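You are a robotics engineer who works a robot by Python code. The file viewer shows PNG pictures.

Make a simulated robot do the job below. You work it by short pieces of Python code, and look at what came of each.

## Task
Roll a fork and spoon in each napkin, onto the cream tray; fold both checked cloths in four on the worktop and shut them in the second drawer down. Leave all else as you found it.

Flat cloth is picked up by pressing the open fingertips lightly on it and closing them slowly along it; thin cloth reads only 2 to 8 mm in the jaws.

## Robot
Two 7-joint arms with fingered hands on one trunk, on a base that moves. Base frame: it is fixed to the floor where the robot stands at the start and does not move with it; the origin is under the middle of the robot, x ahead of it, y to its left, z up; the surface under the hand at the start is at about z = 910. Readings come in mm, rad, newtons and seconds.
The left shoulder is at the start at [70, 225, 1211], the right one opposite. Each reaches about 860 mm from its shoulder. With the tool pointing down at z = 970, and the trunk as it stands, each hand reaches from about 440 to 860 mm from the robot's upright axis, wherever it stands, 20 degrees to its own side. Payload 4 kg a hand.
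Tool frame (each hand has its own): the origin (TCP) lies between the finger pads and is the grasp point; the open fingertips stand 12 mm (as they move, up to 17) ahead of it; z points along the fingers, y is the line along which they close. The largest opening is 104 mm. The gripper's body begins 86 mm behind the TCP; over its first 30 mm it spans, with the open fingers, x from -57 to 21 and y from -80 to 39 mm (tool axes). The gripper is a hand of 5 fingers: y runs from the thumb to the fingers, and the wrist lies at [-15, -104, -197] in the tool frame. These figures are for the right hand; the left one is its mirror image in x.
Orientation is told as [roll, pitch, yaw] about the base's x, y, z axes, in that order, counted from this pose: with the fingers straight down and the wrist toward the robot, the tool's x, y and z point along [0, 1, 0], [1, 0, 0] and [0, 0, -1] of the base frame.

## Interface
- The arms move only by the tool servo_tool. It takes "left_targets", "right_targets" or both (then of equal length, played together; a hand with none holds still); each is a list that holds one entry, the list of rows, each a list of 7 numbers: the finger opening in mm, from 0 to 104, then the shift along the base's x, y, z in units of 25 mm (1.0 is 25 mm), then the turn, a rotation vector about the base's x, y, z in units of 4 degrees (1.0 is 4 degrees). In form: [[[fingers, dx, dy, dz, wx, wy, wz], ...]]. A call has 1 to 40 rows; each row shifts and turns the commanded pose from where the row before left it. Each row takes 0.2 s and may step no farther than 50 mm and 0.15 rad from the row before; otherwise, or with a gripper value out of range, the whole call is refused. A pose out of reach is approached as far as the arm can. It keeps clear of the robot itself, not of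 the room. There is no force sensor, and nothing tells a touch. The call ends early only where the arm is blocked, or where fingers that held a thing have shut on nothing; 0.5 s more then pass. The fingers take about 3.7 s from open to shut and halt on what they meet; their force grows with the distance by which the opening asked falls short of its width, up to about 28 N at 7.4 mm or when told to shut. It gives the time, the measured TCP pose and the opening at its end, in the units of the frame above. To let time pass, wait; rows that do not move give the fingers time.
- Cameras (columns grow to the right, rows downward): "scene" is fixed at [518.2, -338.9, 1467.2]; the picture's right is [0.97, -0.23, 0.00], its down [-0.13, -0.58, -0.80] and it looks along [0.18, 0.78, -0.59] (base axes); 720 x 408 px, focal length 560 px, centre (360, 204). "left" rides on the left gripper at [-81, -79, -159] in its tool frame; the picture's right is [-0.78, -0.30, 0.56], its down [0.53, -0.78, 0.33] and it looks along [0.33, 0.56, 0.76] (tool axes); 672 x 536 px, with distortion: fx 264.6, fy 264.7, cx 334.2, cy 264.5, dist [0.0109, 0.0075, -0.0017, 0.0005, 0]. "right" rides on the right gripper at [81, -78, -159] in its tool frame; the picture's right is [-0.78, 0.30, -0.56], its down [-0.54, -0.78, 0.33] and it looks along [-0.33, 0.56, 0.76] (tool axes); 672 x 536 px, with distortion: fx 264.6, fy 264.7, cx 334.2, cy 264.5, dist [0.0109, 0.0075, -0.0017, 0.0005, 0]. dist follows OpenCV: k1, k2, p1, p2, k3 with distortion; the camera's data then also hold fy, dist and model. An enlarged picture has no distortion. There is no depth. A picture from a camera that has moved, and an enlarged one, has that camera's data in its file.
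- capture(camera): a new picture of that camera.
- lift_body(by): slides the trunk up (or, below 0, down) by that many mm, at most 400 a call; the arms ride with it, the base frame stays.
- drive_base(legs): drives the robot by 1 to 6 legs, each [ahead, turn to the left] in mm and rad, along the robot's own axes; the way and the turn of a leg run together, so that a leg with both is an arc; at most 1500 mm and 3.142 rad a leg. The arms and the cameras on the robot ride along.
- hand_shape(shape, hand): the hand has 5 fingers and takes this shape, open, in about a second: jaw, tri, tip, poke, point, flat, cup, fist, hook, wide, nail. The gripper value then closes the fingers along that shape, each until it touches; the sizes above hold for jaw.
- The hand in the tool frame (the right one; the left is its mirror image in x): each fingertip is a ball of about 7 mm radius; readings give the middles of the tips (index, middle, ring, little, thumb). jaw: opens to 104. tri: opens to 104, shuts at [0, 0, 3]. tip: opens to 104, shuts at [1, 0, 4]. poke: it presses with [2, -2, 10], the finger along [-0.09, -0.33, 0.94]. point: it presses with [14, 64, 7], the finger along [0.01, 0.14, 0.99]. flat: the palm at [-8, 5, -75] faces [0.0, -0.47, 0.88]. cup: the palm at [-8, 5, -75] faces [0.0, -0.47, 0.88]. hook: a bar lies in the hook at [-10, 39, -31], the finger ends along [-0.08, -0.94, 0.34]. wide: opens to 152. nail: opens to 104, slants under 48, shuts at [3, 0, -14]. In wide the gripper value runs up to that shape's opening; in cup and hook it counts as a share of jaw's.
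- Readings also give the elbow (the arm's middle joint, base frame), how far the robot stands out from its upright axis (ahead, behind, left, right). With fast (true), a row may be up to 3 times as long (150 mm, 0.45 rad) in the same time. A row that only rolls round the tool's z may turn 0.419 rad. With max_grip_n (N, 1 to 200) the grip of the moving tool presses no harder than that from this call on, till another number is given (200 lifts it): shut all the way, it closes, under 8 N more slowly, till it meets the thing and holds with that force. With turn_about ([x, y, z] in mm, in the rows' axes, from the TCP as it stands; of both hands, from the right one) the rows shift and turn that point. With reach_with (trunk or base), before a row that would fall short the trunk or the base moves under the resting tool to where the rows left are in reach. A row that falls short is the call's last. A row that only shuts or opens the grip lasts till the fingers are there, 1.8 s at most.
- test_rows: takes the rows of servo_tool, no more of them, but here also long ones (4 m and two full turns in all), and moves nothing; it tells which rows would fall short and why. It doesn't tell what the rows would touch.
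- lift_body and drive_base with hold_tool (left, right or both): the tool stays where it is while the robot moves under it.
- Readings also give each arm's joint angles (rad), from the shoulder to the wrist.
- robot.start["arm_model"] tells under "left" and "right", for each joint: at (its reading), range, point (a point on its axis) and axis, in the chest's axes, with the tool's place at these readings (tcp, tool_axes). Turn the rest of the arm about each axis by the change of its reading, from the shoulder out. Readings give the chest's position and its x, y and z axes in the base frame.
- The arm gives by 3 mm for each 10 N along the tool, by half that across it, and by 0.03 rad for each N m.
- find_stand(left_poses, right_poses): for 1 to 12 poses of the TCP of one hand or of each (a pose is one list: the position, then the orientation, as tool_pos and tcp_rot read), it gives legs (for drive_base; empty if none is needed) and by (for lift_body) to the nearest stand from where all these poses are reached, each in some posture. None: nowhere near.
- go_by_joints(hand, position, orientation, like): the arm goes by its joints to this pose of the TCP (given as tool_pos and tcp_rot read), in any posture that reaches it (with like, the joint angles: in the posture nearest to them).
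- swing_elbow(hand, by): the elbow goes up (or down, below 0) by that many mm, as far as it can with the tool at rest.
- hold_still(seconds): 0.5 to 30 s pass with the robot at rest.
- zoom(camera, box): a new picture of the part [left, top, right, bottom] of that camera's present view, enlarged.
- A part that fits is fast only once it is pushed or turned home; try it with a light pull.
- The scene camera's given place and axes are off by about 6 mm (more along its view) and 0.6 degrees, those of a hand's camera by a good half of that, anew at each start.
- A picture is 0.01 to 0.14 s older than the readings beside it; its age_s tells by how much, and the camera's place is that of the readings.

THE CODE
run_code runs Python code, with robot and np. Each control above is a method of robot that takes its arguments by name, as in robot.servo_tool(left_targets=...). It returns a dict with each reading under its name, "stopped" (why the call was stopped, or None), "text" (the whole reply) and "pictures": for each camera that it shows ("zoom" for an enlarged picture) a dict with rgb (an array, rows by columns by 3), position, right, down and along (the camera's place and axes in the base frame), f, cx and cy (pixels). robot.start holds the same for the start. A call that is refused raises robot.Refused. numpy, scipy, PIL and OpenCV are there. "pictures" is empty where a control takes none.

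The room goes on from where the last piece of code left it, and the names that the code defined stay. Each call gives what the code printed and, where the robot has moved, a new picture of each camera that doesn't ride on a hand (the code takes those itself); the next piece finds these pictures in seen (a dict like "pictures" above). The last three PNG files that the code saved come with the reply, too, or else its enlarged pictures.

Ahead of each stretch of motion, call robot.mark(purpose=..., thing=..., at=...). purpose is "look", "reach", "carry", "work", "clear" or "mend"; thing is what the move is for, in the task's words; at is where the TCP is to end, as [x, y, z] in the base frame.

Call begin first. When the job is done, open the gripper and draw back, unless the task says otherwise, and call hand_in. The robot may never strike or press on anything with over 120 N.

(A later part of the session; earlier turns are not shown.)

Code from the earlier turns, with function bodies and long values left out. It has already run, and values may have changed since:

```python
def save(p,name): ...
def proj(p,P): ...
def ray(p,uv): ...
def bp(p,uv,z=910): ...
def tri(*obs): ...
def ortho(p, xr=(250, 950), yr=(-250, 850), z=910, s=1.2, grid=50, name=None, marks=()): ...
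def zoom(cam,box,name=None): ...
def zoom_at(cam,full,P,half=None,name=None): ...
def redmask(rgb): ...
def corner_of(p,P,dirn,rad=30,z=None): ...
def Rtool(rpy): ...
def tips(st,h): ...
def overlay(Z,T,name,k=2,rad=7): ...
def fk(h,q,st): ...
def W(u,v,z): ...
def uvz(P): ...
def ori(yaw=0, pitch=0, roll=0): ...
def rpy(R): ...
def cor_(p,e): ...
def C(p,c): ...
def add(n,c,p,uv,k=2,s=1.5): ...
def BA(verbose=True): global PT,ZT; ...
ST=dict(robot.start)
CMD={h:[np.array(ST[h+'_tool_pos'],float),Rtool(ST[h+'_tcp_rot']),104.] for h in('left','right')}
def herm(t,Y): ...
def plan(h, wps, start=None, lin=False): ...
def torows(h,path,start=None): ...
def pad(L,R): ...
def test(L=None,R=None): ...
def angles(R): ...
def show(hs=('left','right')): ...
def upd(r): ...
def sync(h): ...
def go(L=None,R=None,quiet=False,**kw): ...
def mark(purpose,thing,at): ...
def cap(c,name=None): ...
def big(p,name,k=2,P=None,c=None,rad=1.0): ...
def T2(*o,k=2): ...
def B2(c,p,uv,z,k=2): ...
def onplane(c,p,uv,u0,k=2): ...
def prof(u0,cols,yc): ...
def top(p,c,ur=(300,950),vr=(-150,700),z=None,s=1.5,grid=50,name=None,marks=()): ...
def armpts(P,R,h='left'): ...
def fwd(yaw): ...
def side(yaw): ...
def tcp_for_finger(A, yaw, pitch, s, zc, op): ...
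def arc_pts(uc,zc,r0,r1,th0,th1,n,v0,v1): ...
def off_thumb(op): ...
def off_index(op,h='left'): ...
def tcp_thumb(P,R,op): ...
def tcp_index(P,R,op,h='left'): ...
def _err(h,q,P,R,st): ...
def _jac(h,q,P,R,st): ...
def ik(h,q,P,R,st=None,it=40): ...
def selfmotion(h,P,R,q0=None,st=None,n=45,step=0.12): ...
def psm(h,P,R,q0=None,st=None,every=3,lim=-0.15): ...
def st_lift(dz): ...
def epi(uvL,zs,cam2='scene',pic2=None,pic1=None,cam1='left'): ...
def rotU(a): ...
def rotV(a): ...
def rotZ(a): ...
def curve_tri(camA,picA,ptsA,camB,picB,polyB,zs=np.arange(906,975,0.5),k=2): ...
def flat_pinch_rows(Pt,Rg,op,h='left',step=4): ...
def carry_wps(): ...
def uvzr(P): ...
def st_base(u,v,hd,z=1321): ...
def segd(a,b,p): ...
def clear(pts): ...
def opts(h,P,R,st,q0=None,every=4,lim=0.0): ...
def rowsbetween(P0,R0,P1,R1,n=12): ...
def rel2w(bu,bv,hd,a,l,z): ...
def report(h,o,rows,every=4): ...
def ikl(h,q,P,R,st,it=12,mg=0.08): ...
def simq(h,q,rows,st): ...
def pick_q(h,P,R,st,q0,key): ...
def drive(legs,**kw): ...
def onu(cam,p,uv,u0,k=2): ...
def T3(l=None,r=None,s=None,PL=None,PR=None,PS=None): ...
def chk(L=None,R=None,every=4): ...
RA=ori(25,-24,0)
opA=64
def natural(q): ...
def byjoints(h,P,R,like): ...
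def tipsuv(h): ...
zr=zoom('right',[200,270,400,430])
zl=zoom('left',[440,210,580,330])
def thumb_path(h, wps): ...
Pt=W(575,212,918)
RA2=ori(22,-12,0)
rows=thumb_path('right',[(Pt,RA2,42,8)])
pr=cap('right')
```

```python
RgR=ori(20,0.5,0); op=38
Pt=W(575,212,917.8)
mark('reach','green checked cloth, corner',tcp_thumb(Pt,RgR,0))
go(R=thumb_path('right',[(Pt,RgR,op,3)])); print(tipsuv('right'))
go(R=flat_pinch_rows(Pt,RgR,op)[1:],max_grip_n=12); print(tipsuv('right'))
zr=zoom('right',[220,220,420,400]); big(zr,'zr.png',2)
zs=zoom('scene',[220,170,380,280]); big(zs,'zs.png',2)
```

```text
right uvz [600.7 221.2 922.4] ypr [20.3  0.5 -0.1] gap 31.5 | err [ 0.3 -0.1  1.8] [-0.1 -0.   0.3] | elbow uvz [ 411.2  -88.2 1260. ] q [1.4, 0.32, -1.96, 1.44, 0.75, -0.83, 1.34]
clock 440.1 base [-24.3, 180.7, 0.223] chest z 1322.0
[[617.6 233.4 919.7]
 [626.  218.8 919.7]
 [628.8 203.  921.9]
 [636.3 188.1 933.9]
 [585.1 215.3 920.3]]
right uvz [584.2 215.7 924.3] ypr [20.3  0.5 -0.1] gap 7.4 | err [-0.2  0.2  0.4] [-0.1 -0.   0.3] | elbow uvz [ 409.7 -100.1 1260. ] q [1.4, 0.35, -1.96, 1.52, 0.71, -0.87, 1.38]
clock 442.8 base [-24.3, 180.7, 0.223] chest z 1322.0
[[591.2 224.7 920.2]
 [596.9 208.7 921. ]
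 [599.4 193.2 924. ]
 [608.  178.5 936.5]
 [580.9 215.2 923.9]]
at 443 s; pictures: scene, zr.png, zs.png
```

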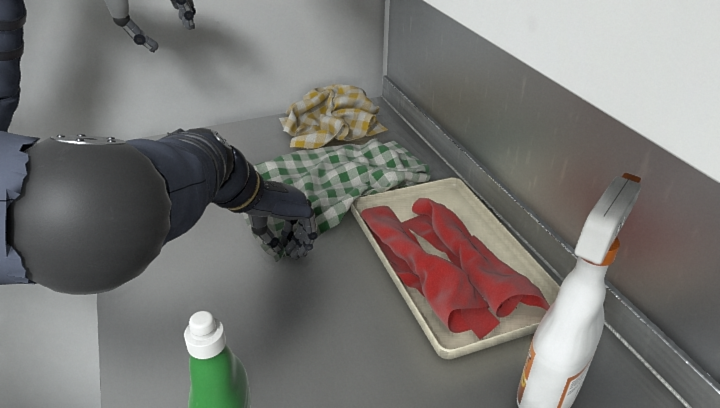

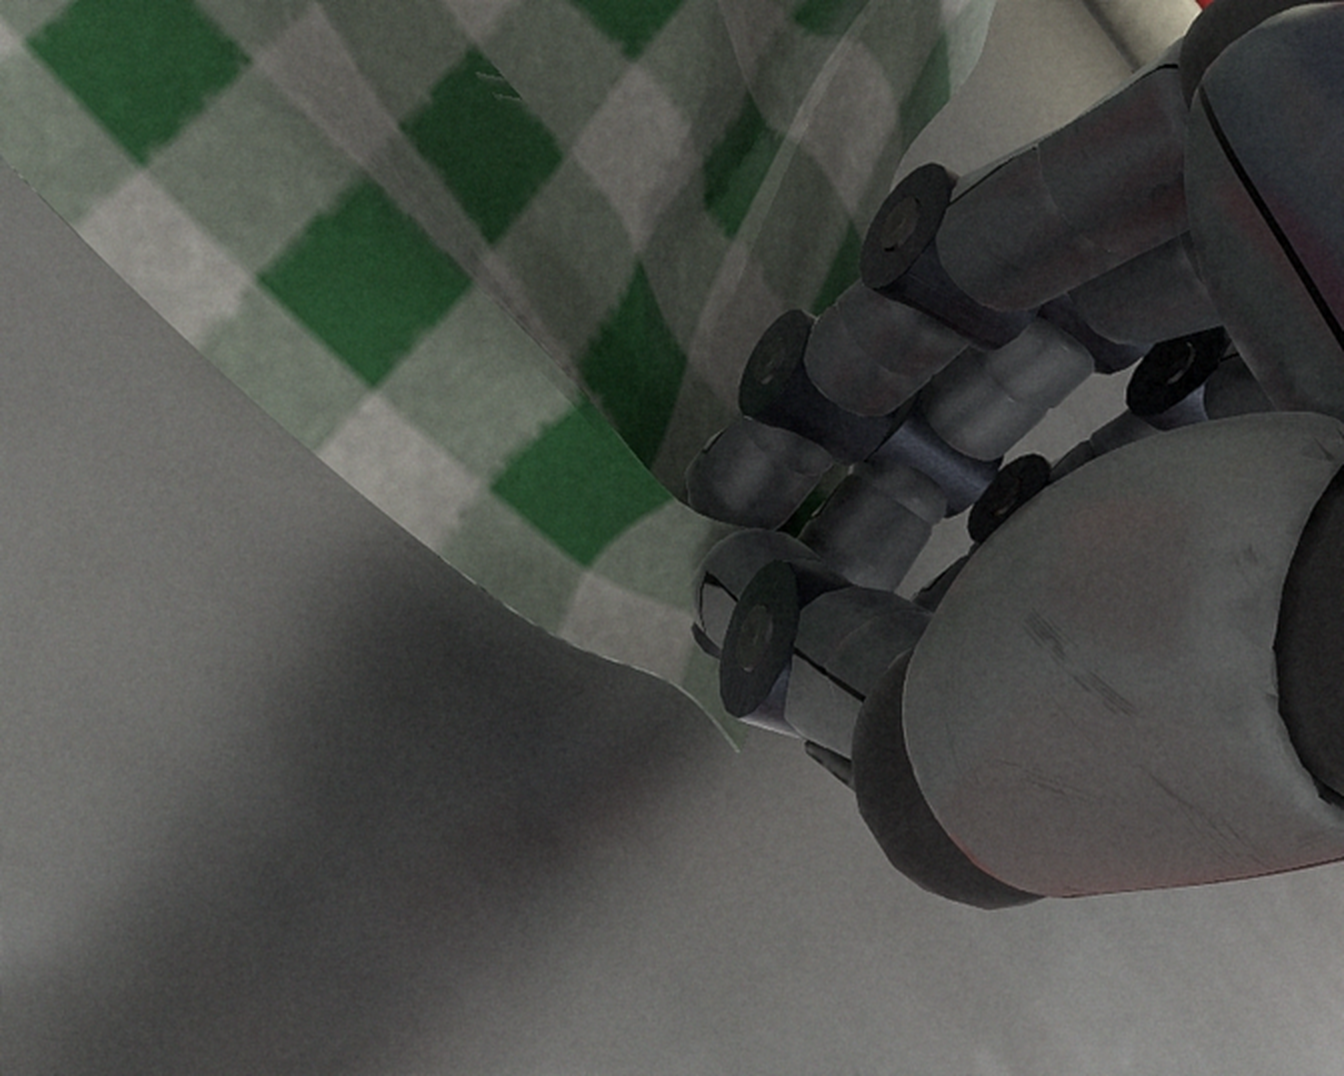

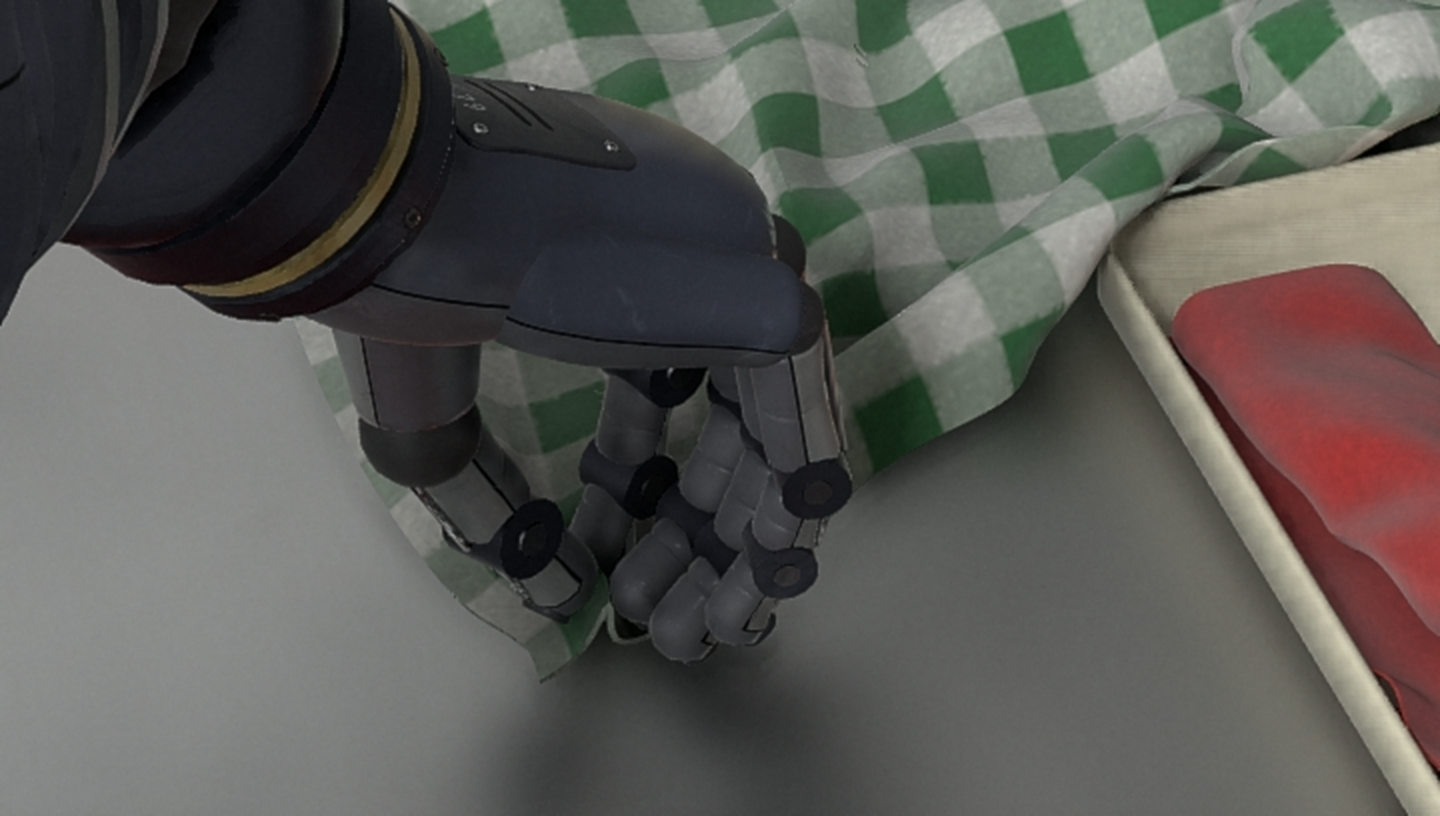

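```python
mark('work','green checked cloth',W(540,140,940))
rowsR=plan('right',[(W(580,210,938),RgR,0,2),(W(540,140,942),ori(18,0.5),0,7)])
rowsL=plan('left',[(W(540,440,1030),ori(-12,-4),42,9)])
chk(L=rowsL,R=rowsR,every=9)
go(L=rowsL,R=rowsR)
pl=cap('left'); pr=cap('right'); big(pr,'r.png',2); big(pl,'l.png',2)
top(pl,'left',(480,900),(100,520),z=913,s=2.5,grid=50,name='tl.png')
```

```text
left
  tcp [ 540.  440. 1030.] elb [ 180.  510. 1035.] wr [ 428.  479. 1219.] q [ 0.4  0.3 -0.1  1.9  0.4 -1.6 -0. ] m 0.45 j6 e 0.000 gaps [512.  72. 999.]
right
  tcp [540. 140. 942.] elb [ 385. -179. 1275.] wr [ 447.   94. 1140.] q [ 1.4  0.6 -2.   1.8  0.6 -0.9  1.5] m 0.58 j3 e 0.000 gaps [ 44. 504. 307.]
left uvz [ 538.5  440.  1031.1] ypr [-12.   -4.    0.1] gap 43.5 | err [-1.5 -0.   1.1] [ 0.1 -0.  -0. ] | elbow uvz [ 179.5  511.5 1035. ] q [0.39, 0.26, -0.11, 1.93, 0.41, -1.56, -0.04]
right uvz [540.4 140.4 942.1] ypr [18.4  0.4 -0.5] gap 5.1 | err [0.4 0.4 0.1] [-0.4 -0.3  0.4] | elbow uvz [ 384.8 -177.6 1275. ] q [1.43, 0.6, -1.98, 1.84, 0.6, -0.96, 1.46]
clock 445.1 base [-24.3, 180.7, 0.223] chest z 1322.4
at 445 s; pictures: scene, r.png, l.png, tl.png
```

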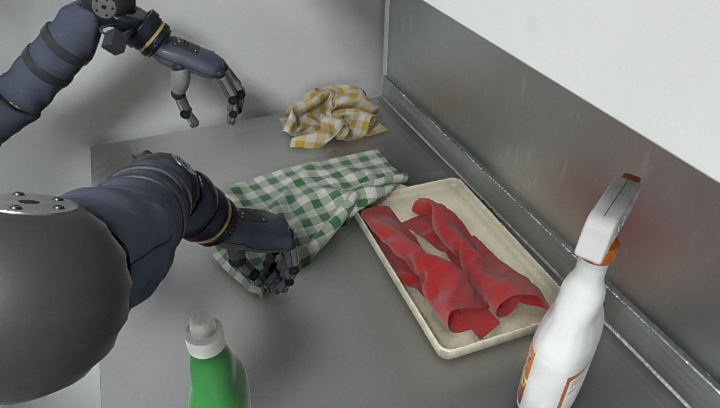

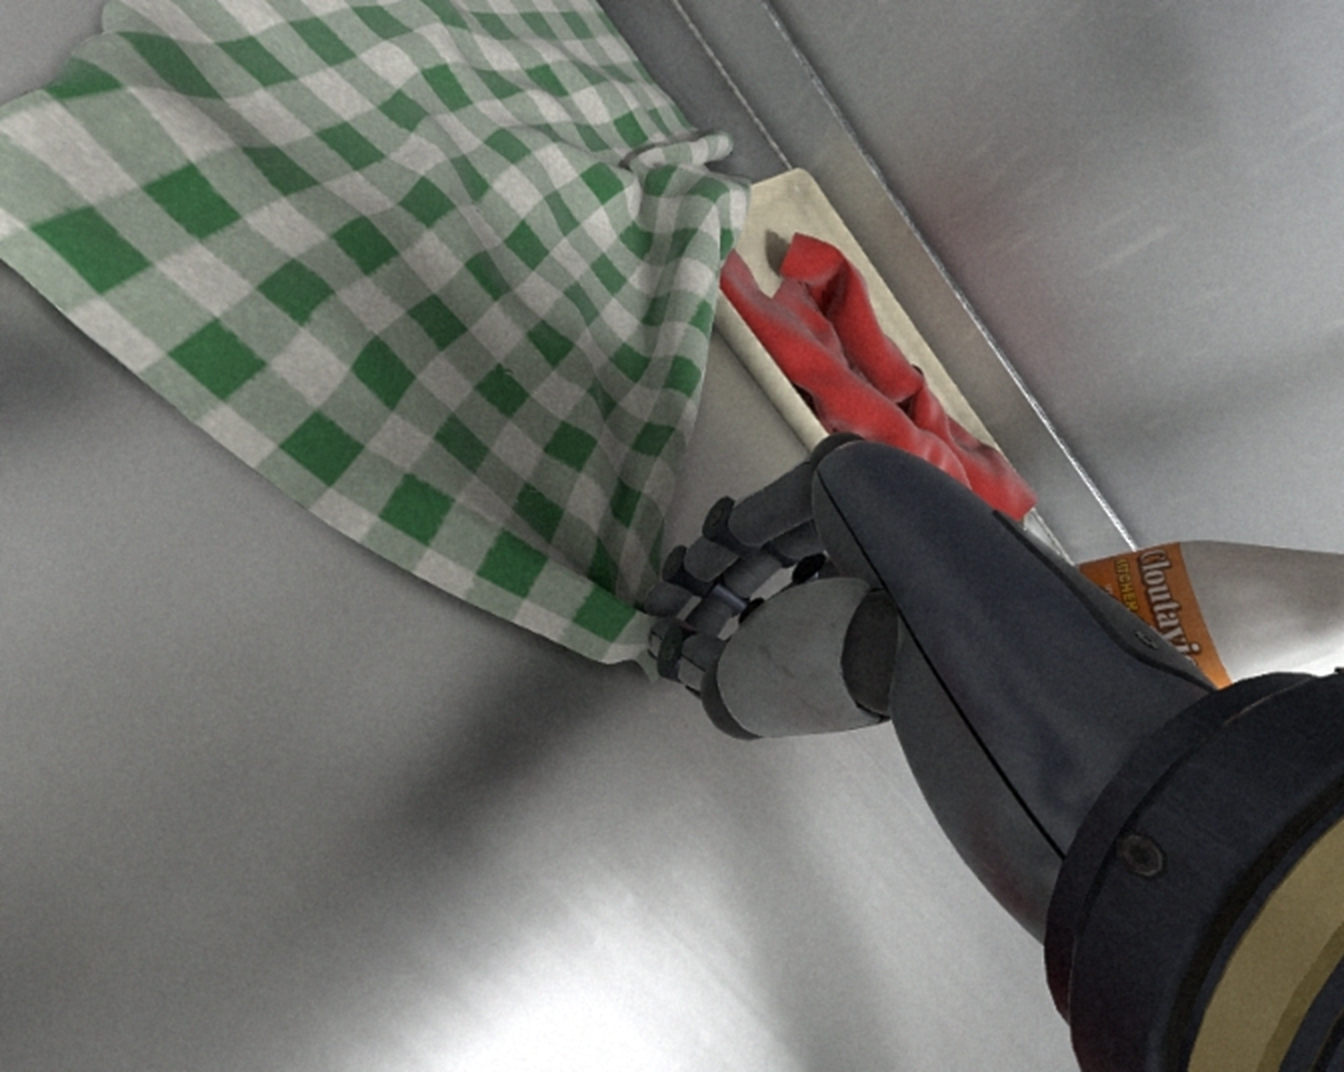

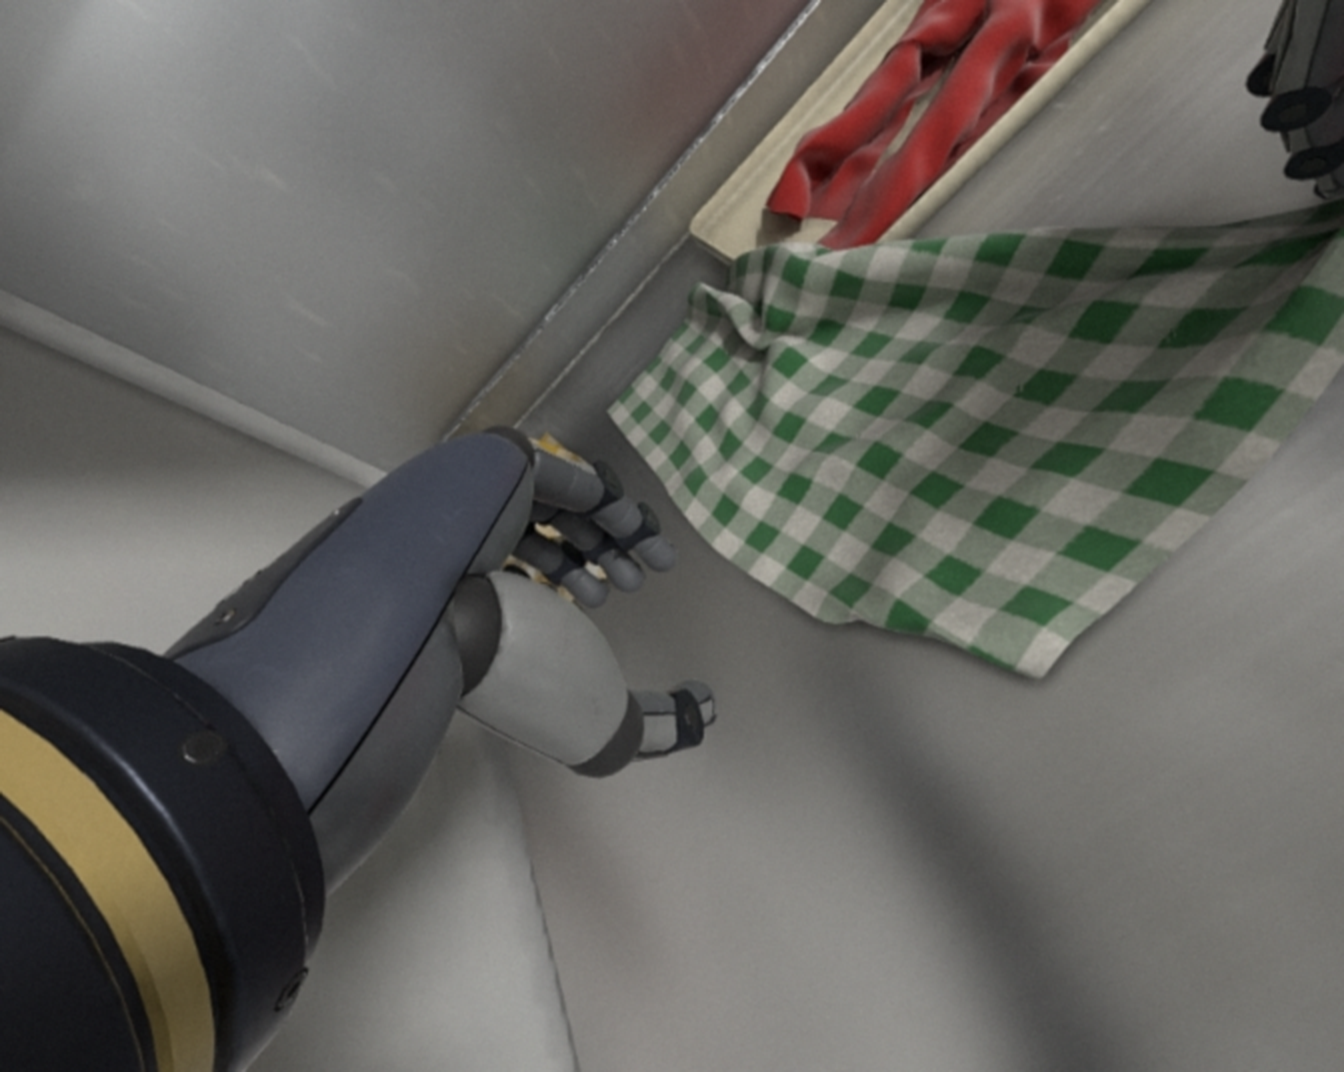

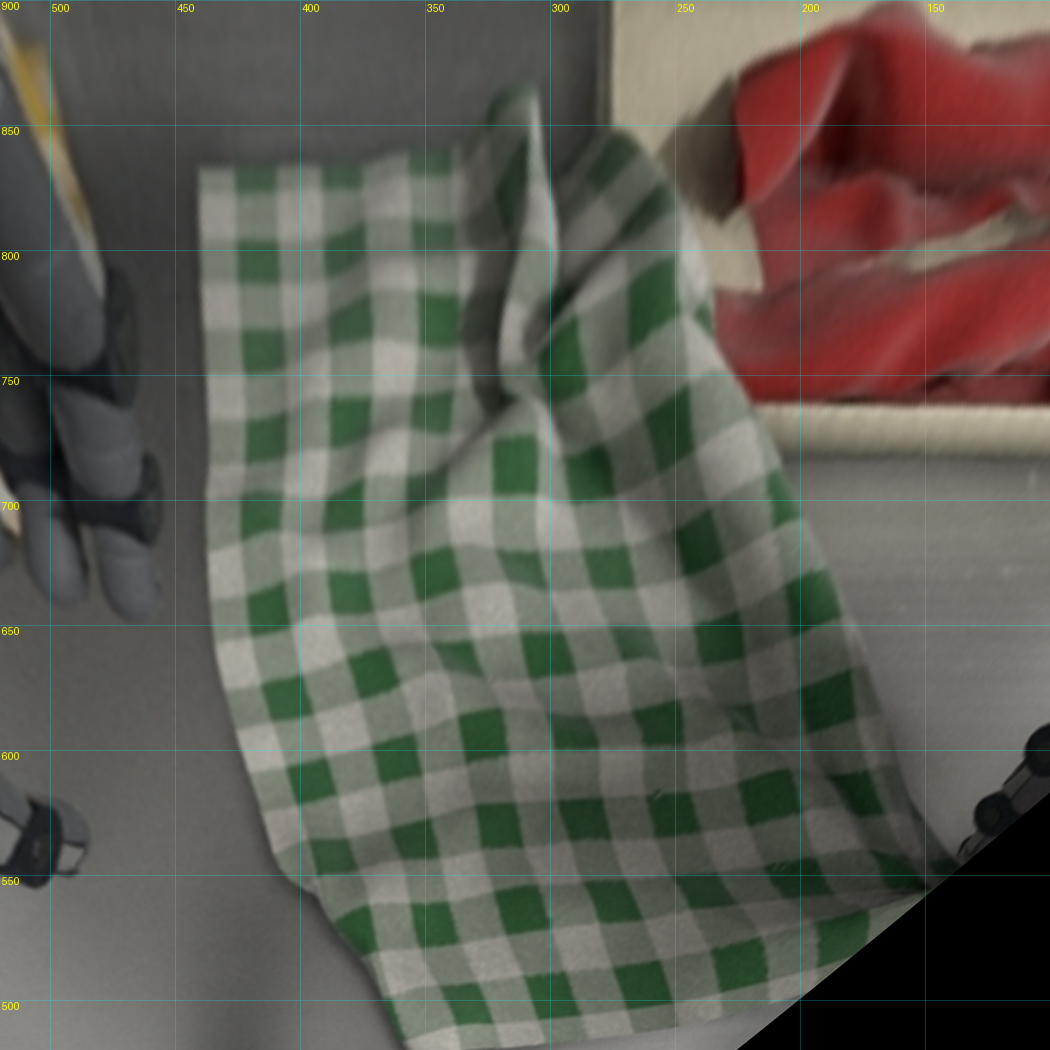

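```python
GL=zoom('left',[390,240,610,390]); big(GL,'zl.png',2)
top(GL,'left',(440,600),(260,440),z=914,s=5,grid=20,name='tl.png')
GS=zoom('scene',[190,160,300,240]); big(GS,'zs.png',2)
```

```text
at 445 s; pictures: zl.png, tl.png, zs.png
```

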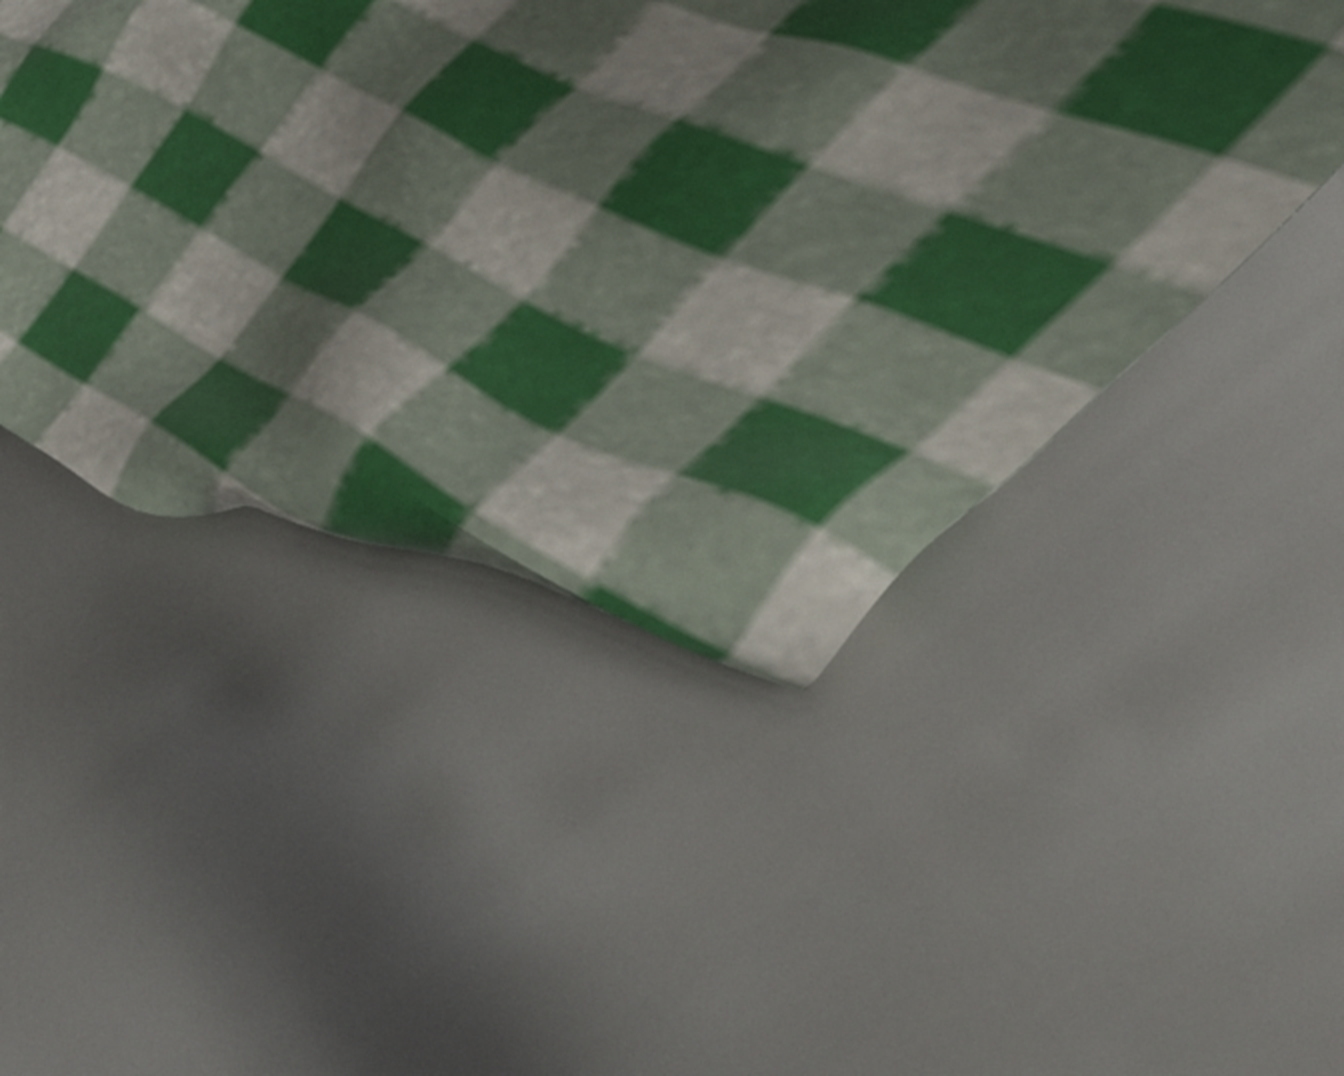

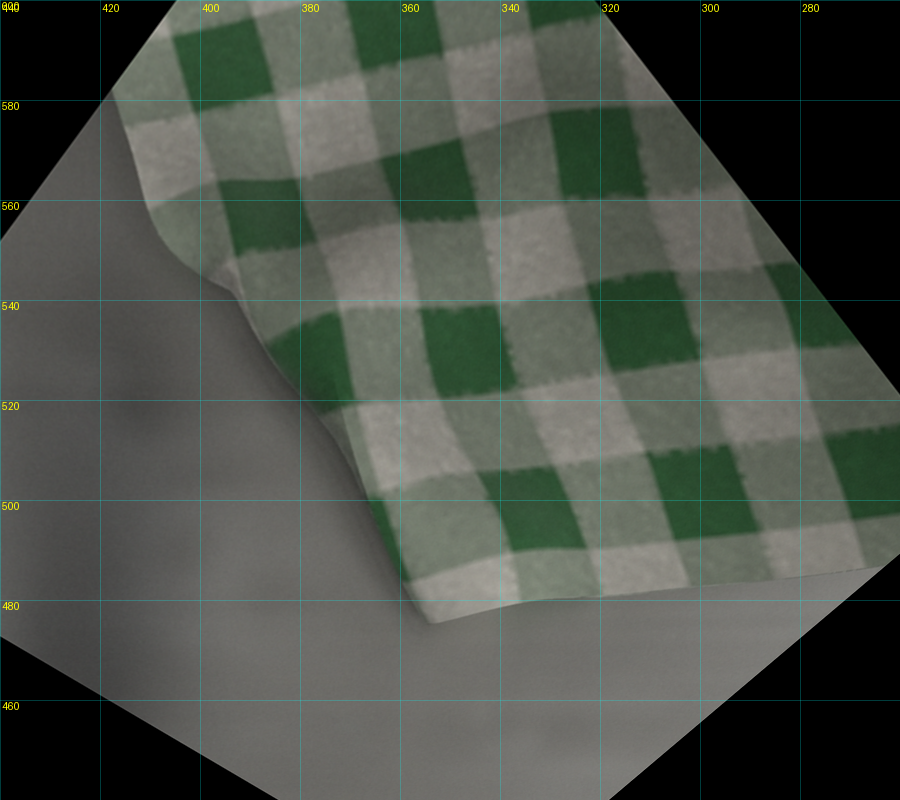

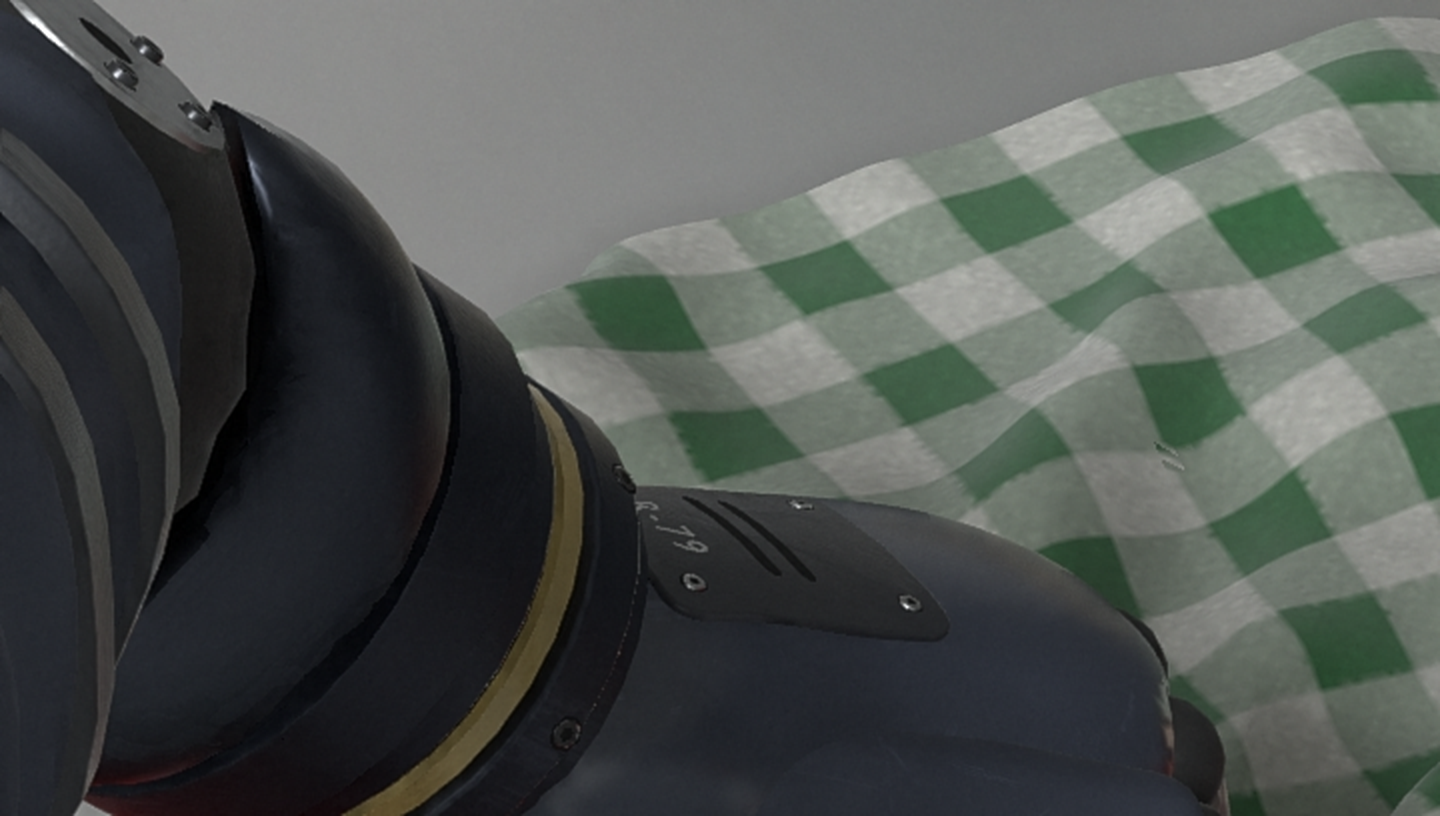

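```python
RgL=ori(-10,0.5,0); op=40
PtL=W(489,308,917.8)
mark('reach','green checked cloth, corner',tcp_thumb(PtL,RgL,0))
rowsL=thumb_path('left',[(W(492,330,965),RgL,op,5),(W(489,308,932),RgL,op,3),(PtL,RgL,op,2)])
rowsR=plan('right',[(W(540,138,936),ori(42,0.5),0,6),(None,None,None,4)])
chk(L=rowsL,R=rowsR,every=10)
def camgap(L,R):
    return min(np.linalg.norm((a[0]+a[1]@np.array([-81,-79,-159]))-(b[0]+b[1]@np.array([81,-78,-159]))) for a,b in zip(L,R))
print('camera gap',camgap(rowsL,rowsR))
print(robot.test_rows(left_targets=[torows('left',rowsL)],right_targets=[torows('right',rowsR)])['text'])
```

```text
left
  tcp [517. 303. 921.] elb [ 145.  435. 1007.] wr [ 418.  336. 1119.] q [ 0.2  0.1 -0.4  1.8  0.1 -1.4  0.2] m 0.46 j2 e 0.000 gaps [350. 147. 999.]
right
  tcp [540. 138. 936.] elb [ 382. -189. 1299.] wr [ 474.   58. 1134.] q [ 1.5  0.6 -2.1  1.8  0.8 -0.6  1. ] m 0.45 j3 e 0.000 gaps [ 32. 540. 331.]
camera gap 89.95883868785835
every row is in reach
left fingertips at the last pose, as now bent (base frame): [[501.0, 358.0, 917.0], [501.0, 375.0, 917.0], [503.0, 391.0, 921.0], [506.0, 405.0, 933.0], [443.0, 366.0, 919.0]]
right fingertips at the last pose, as now bent (base frame): [[521.0, 216.0, 933.0], [532.0, 204.0, 935.0], [542.0, 191.0, 937.0], [555.0, 181.0, 949.0], [516.0, 203.0, 936.0]]
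at 445 s; pictures: scene
```

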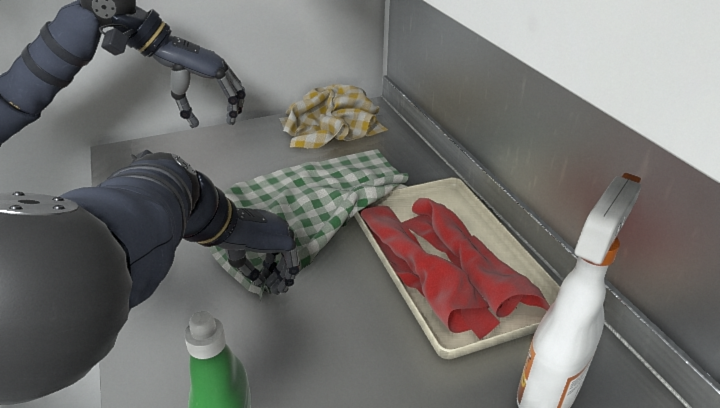

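```python
RgL=ori(-14,0.5,0)
rowsL=thumb_path('left',[(W(492,330,965),RgL,op,5),(W(489,308,932),RgL,op,3),(PtL,RgL,op,2)])
go(L=rowsL,R=rowsR); print(tipsuv('left'))
GL=zoom('left',[240,200,480,420]); big(GL,'zl.png',2)
```

```text
left uvz [515.2 300.4 923.2] ypr [-13.8   0.3  -0.1] gap 40.2 | err [-1.  -0.8  2.6] [-0.1 -0.2  0.2] | elbow uvz [ 162.7  482.4 1019. ] q [0.33, 0.21, -0.55, 1.81, 0.19, -1.35, 0.28]
right uvz [540.2 138.4 936.6] ypr [42.2  0.5 -0.1] gap 5.1 | err [0.2 0.4 0.6] [-0.1 -0.1  0.2] | elbow uvz [ 384.8 -185.7 1304. ] q [1.55, 0.63, -2.14, 1.78, 0.75, -0.54, 1.06]
clock 447.4 base [-24.3, 180.7, 0.223] chest z 1321.0
[[538.5 288.1 919.6]
 [544.1 305.  919.2]
 [548.5 319.3 922.9]
 [555.1 334.4 935.2]
 [487.8 306.8 920.8]]
at 447 s; pictures: scene, zl.png
```

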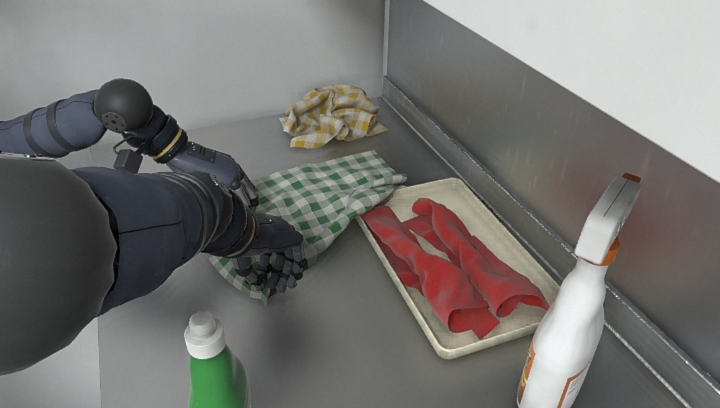

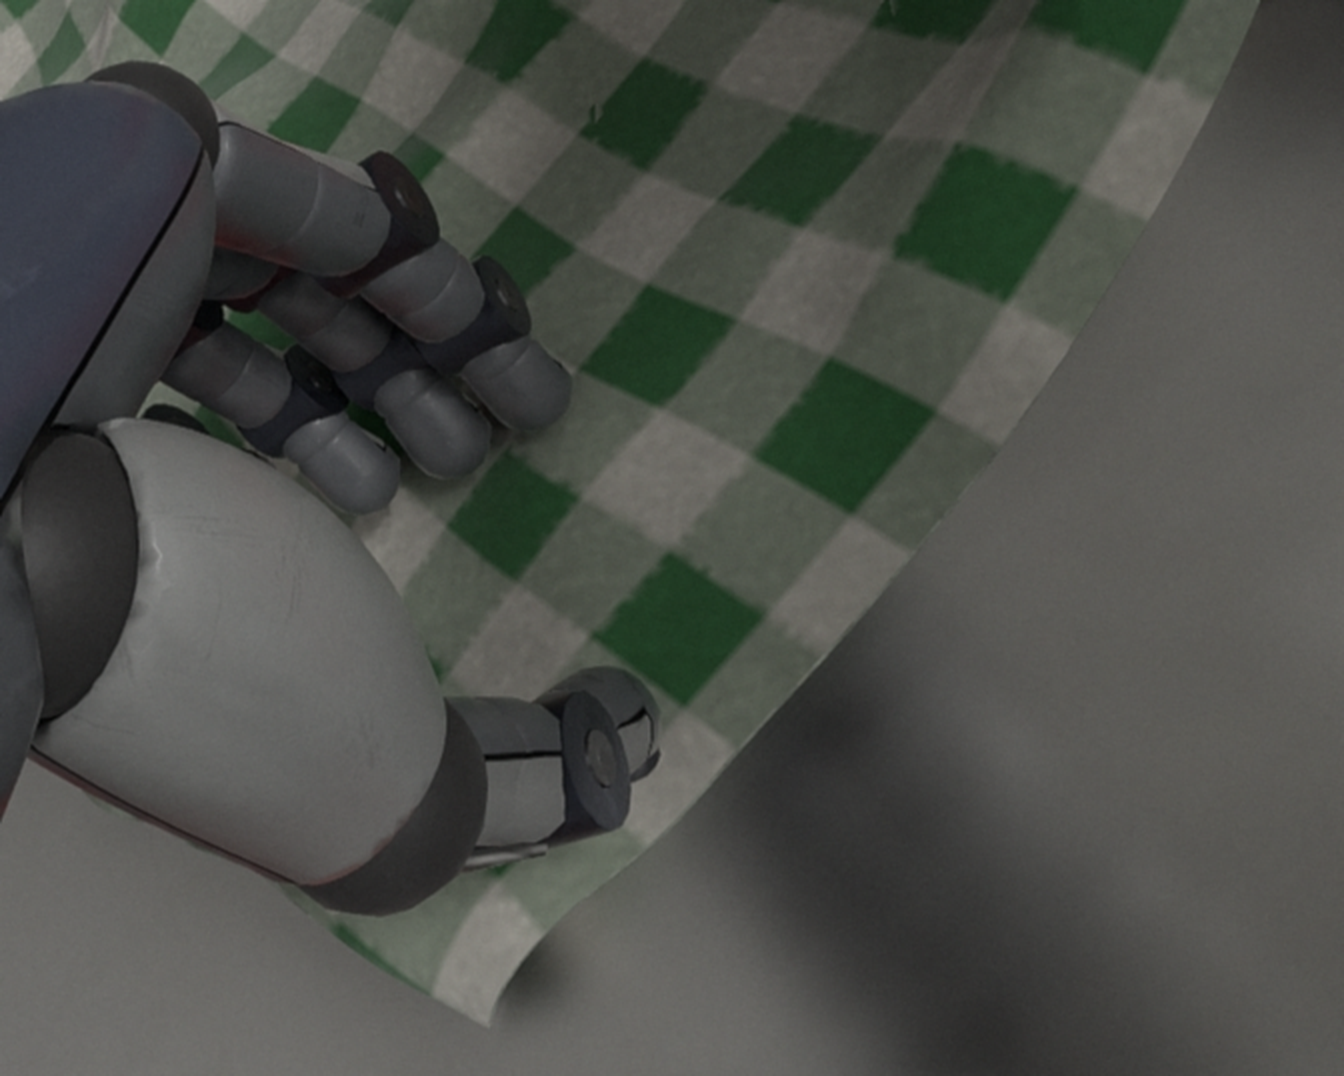

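```python
show()
assert abs(CMD['left'][2]-40)<1 and np.linalg.norm(CMD['left'][0]-tcp_thumb(PtL,RgL,40))<2
go(L=flat_pinch_rows(PtL,RgL,40)[1:],max_grip_n=12)
mark('work','green checked cloth, corner',W(497,312,985))
go(L=plan('left',[(W(497,312,985),RgL,0,4)]))
pl=cap('left'); big(pl,'l.png',2)
pr=cap('right'); big(pr,'r.png',2)
```

```text
left uvz [515.2 300.4 923.2] ypr [-13.8   0.3  -0.1] gap 40.2 | err [-1.  -0.8  2.6] [-0.1 -0.2  0.2] | elbow uvz [ 162.7  482.4 1019. ] q [0.33, 0.21, -0.55, 1.81, 0.19, -1.35, 0.28]
right uvz [540.2 138.4 936.6] ypr [42.2  0.5 -0.1] gap 5.1 | err [0.2 0.4 0.6] [-0.1 -0.1  0.2] | elbow uvz [ 384.8 -185.7 1304. ] q [1.55, 0.63, -2.14, 1.78, 0.75, -0.54, 1.06]
clock 447.4 base [-24.3, 180.7, 0.223] chest z 1321.0
left uvz [497.1 305.  925.3] ypr [-13.8   0.5  -0.1] gap 8.5 | err [-1.6 -0.6  1.4] [-0.1  0.   0.2] | elbow uvz [ 148.5  489.2 1015. ] q [0.28, 0.23, -0.54, 1.88, 0.19, -1.37, 0.28]
clock 450.1 base [-24.3, 180.7, 0.223] chest z 1320.9
left uvz [494.9 312.  986.2] ypr [-13.8   0.4  -0.2] gap 3.9 | err [-2.1  0.   1.2] [-0.2 -0.1  0.2] | elbow uvz [ 172.1  492.3 1025. ] q [0.36, 0.23, -0.5, 2.0, 0.25, -1.56, 0.29]
clock 451.4 base [-24.3, 180.7, 0.223] chest z 1320.9
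at 451 s; pictures: scene, l.png, r.png
```

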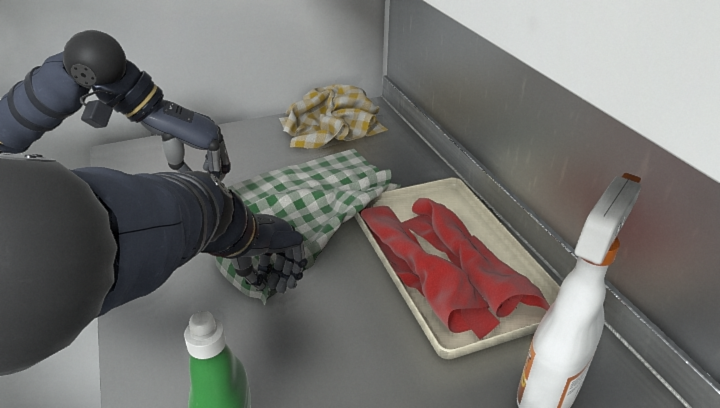

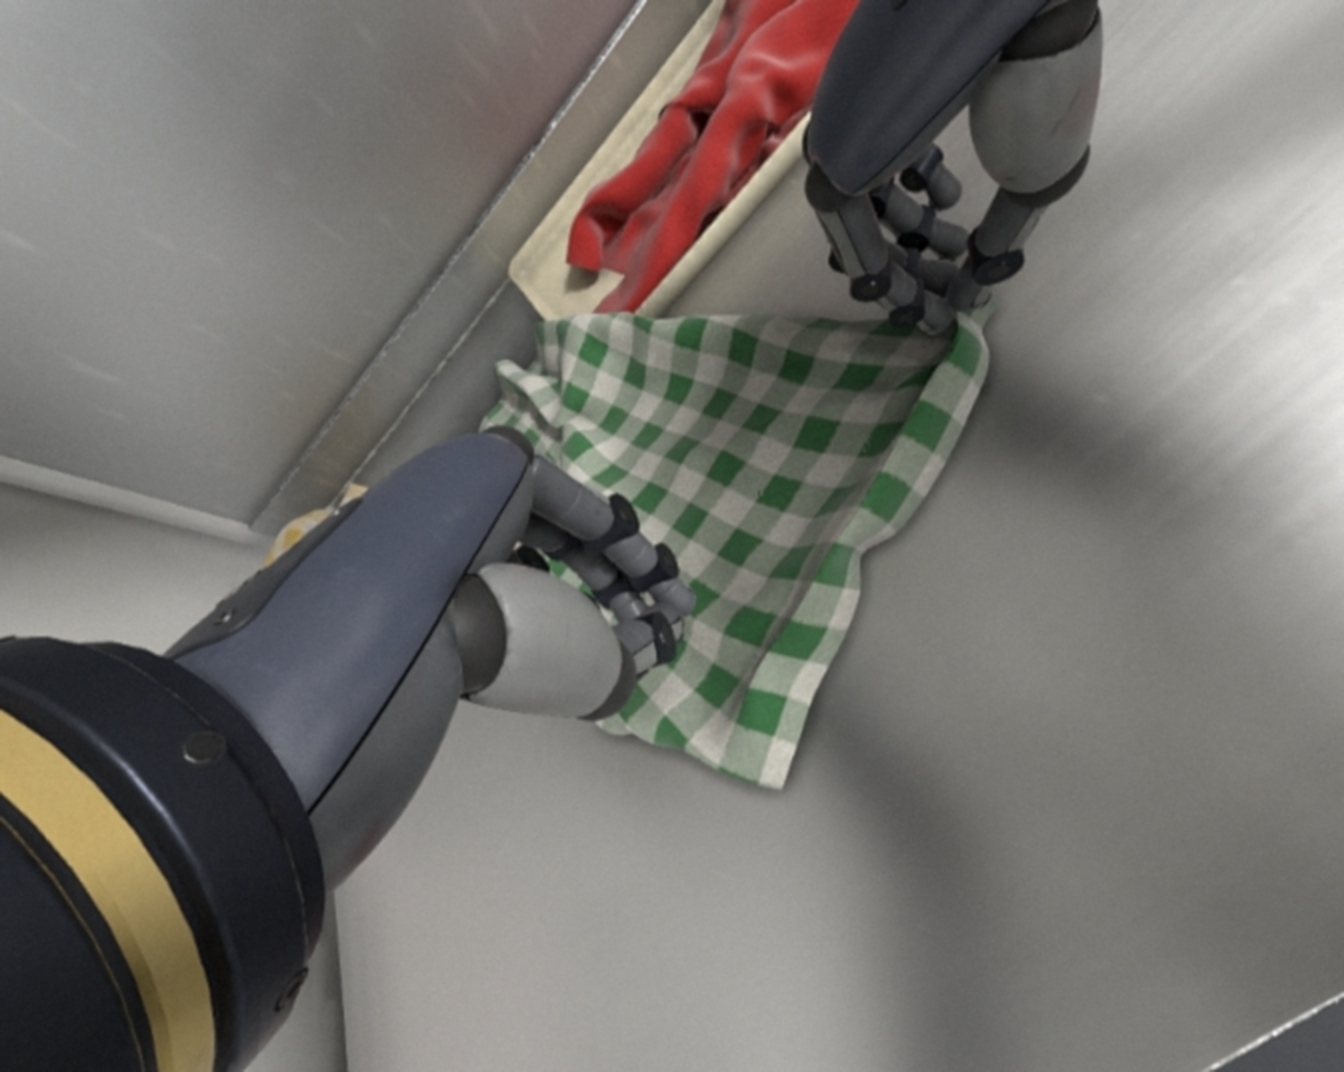

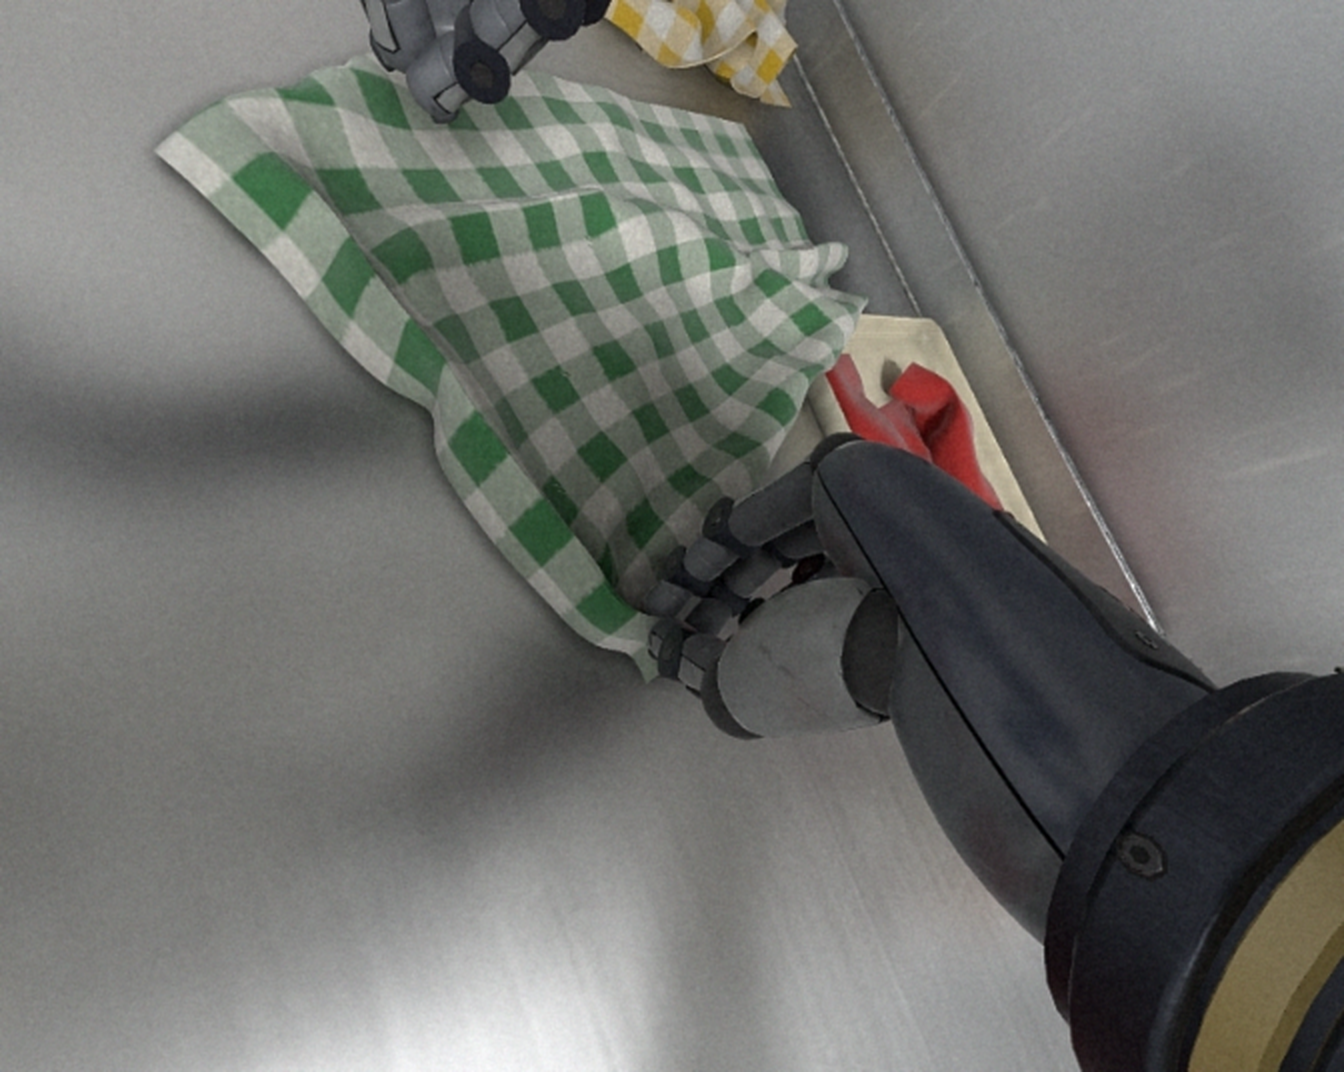

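```python
GL=zoom('left',[280,220,500,420]); big(GL,'zl.png',2)
GR=zoom('right',[60,10,300,260]); big(GR,'zr.png',2)
top(GL,'left',(440,600),(200,420),z=914,s=5,grid=20,name='tl.png')
```

```text
at 451 s; pictures: zl.png, zr.png, tl.png
```

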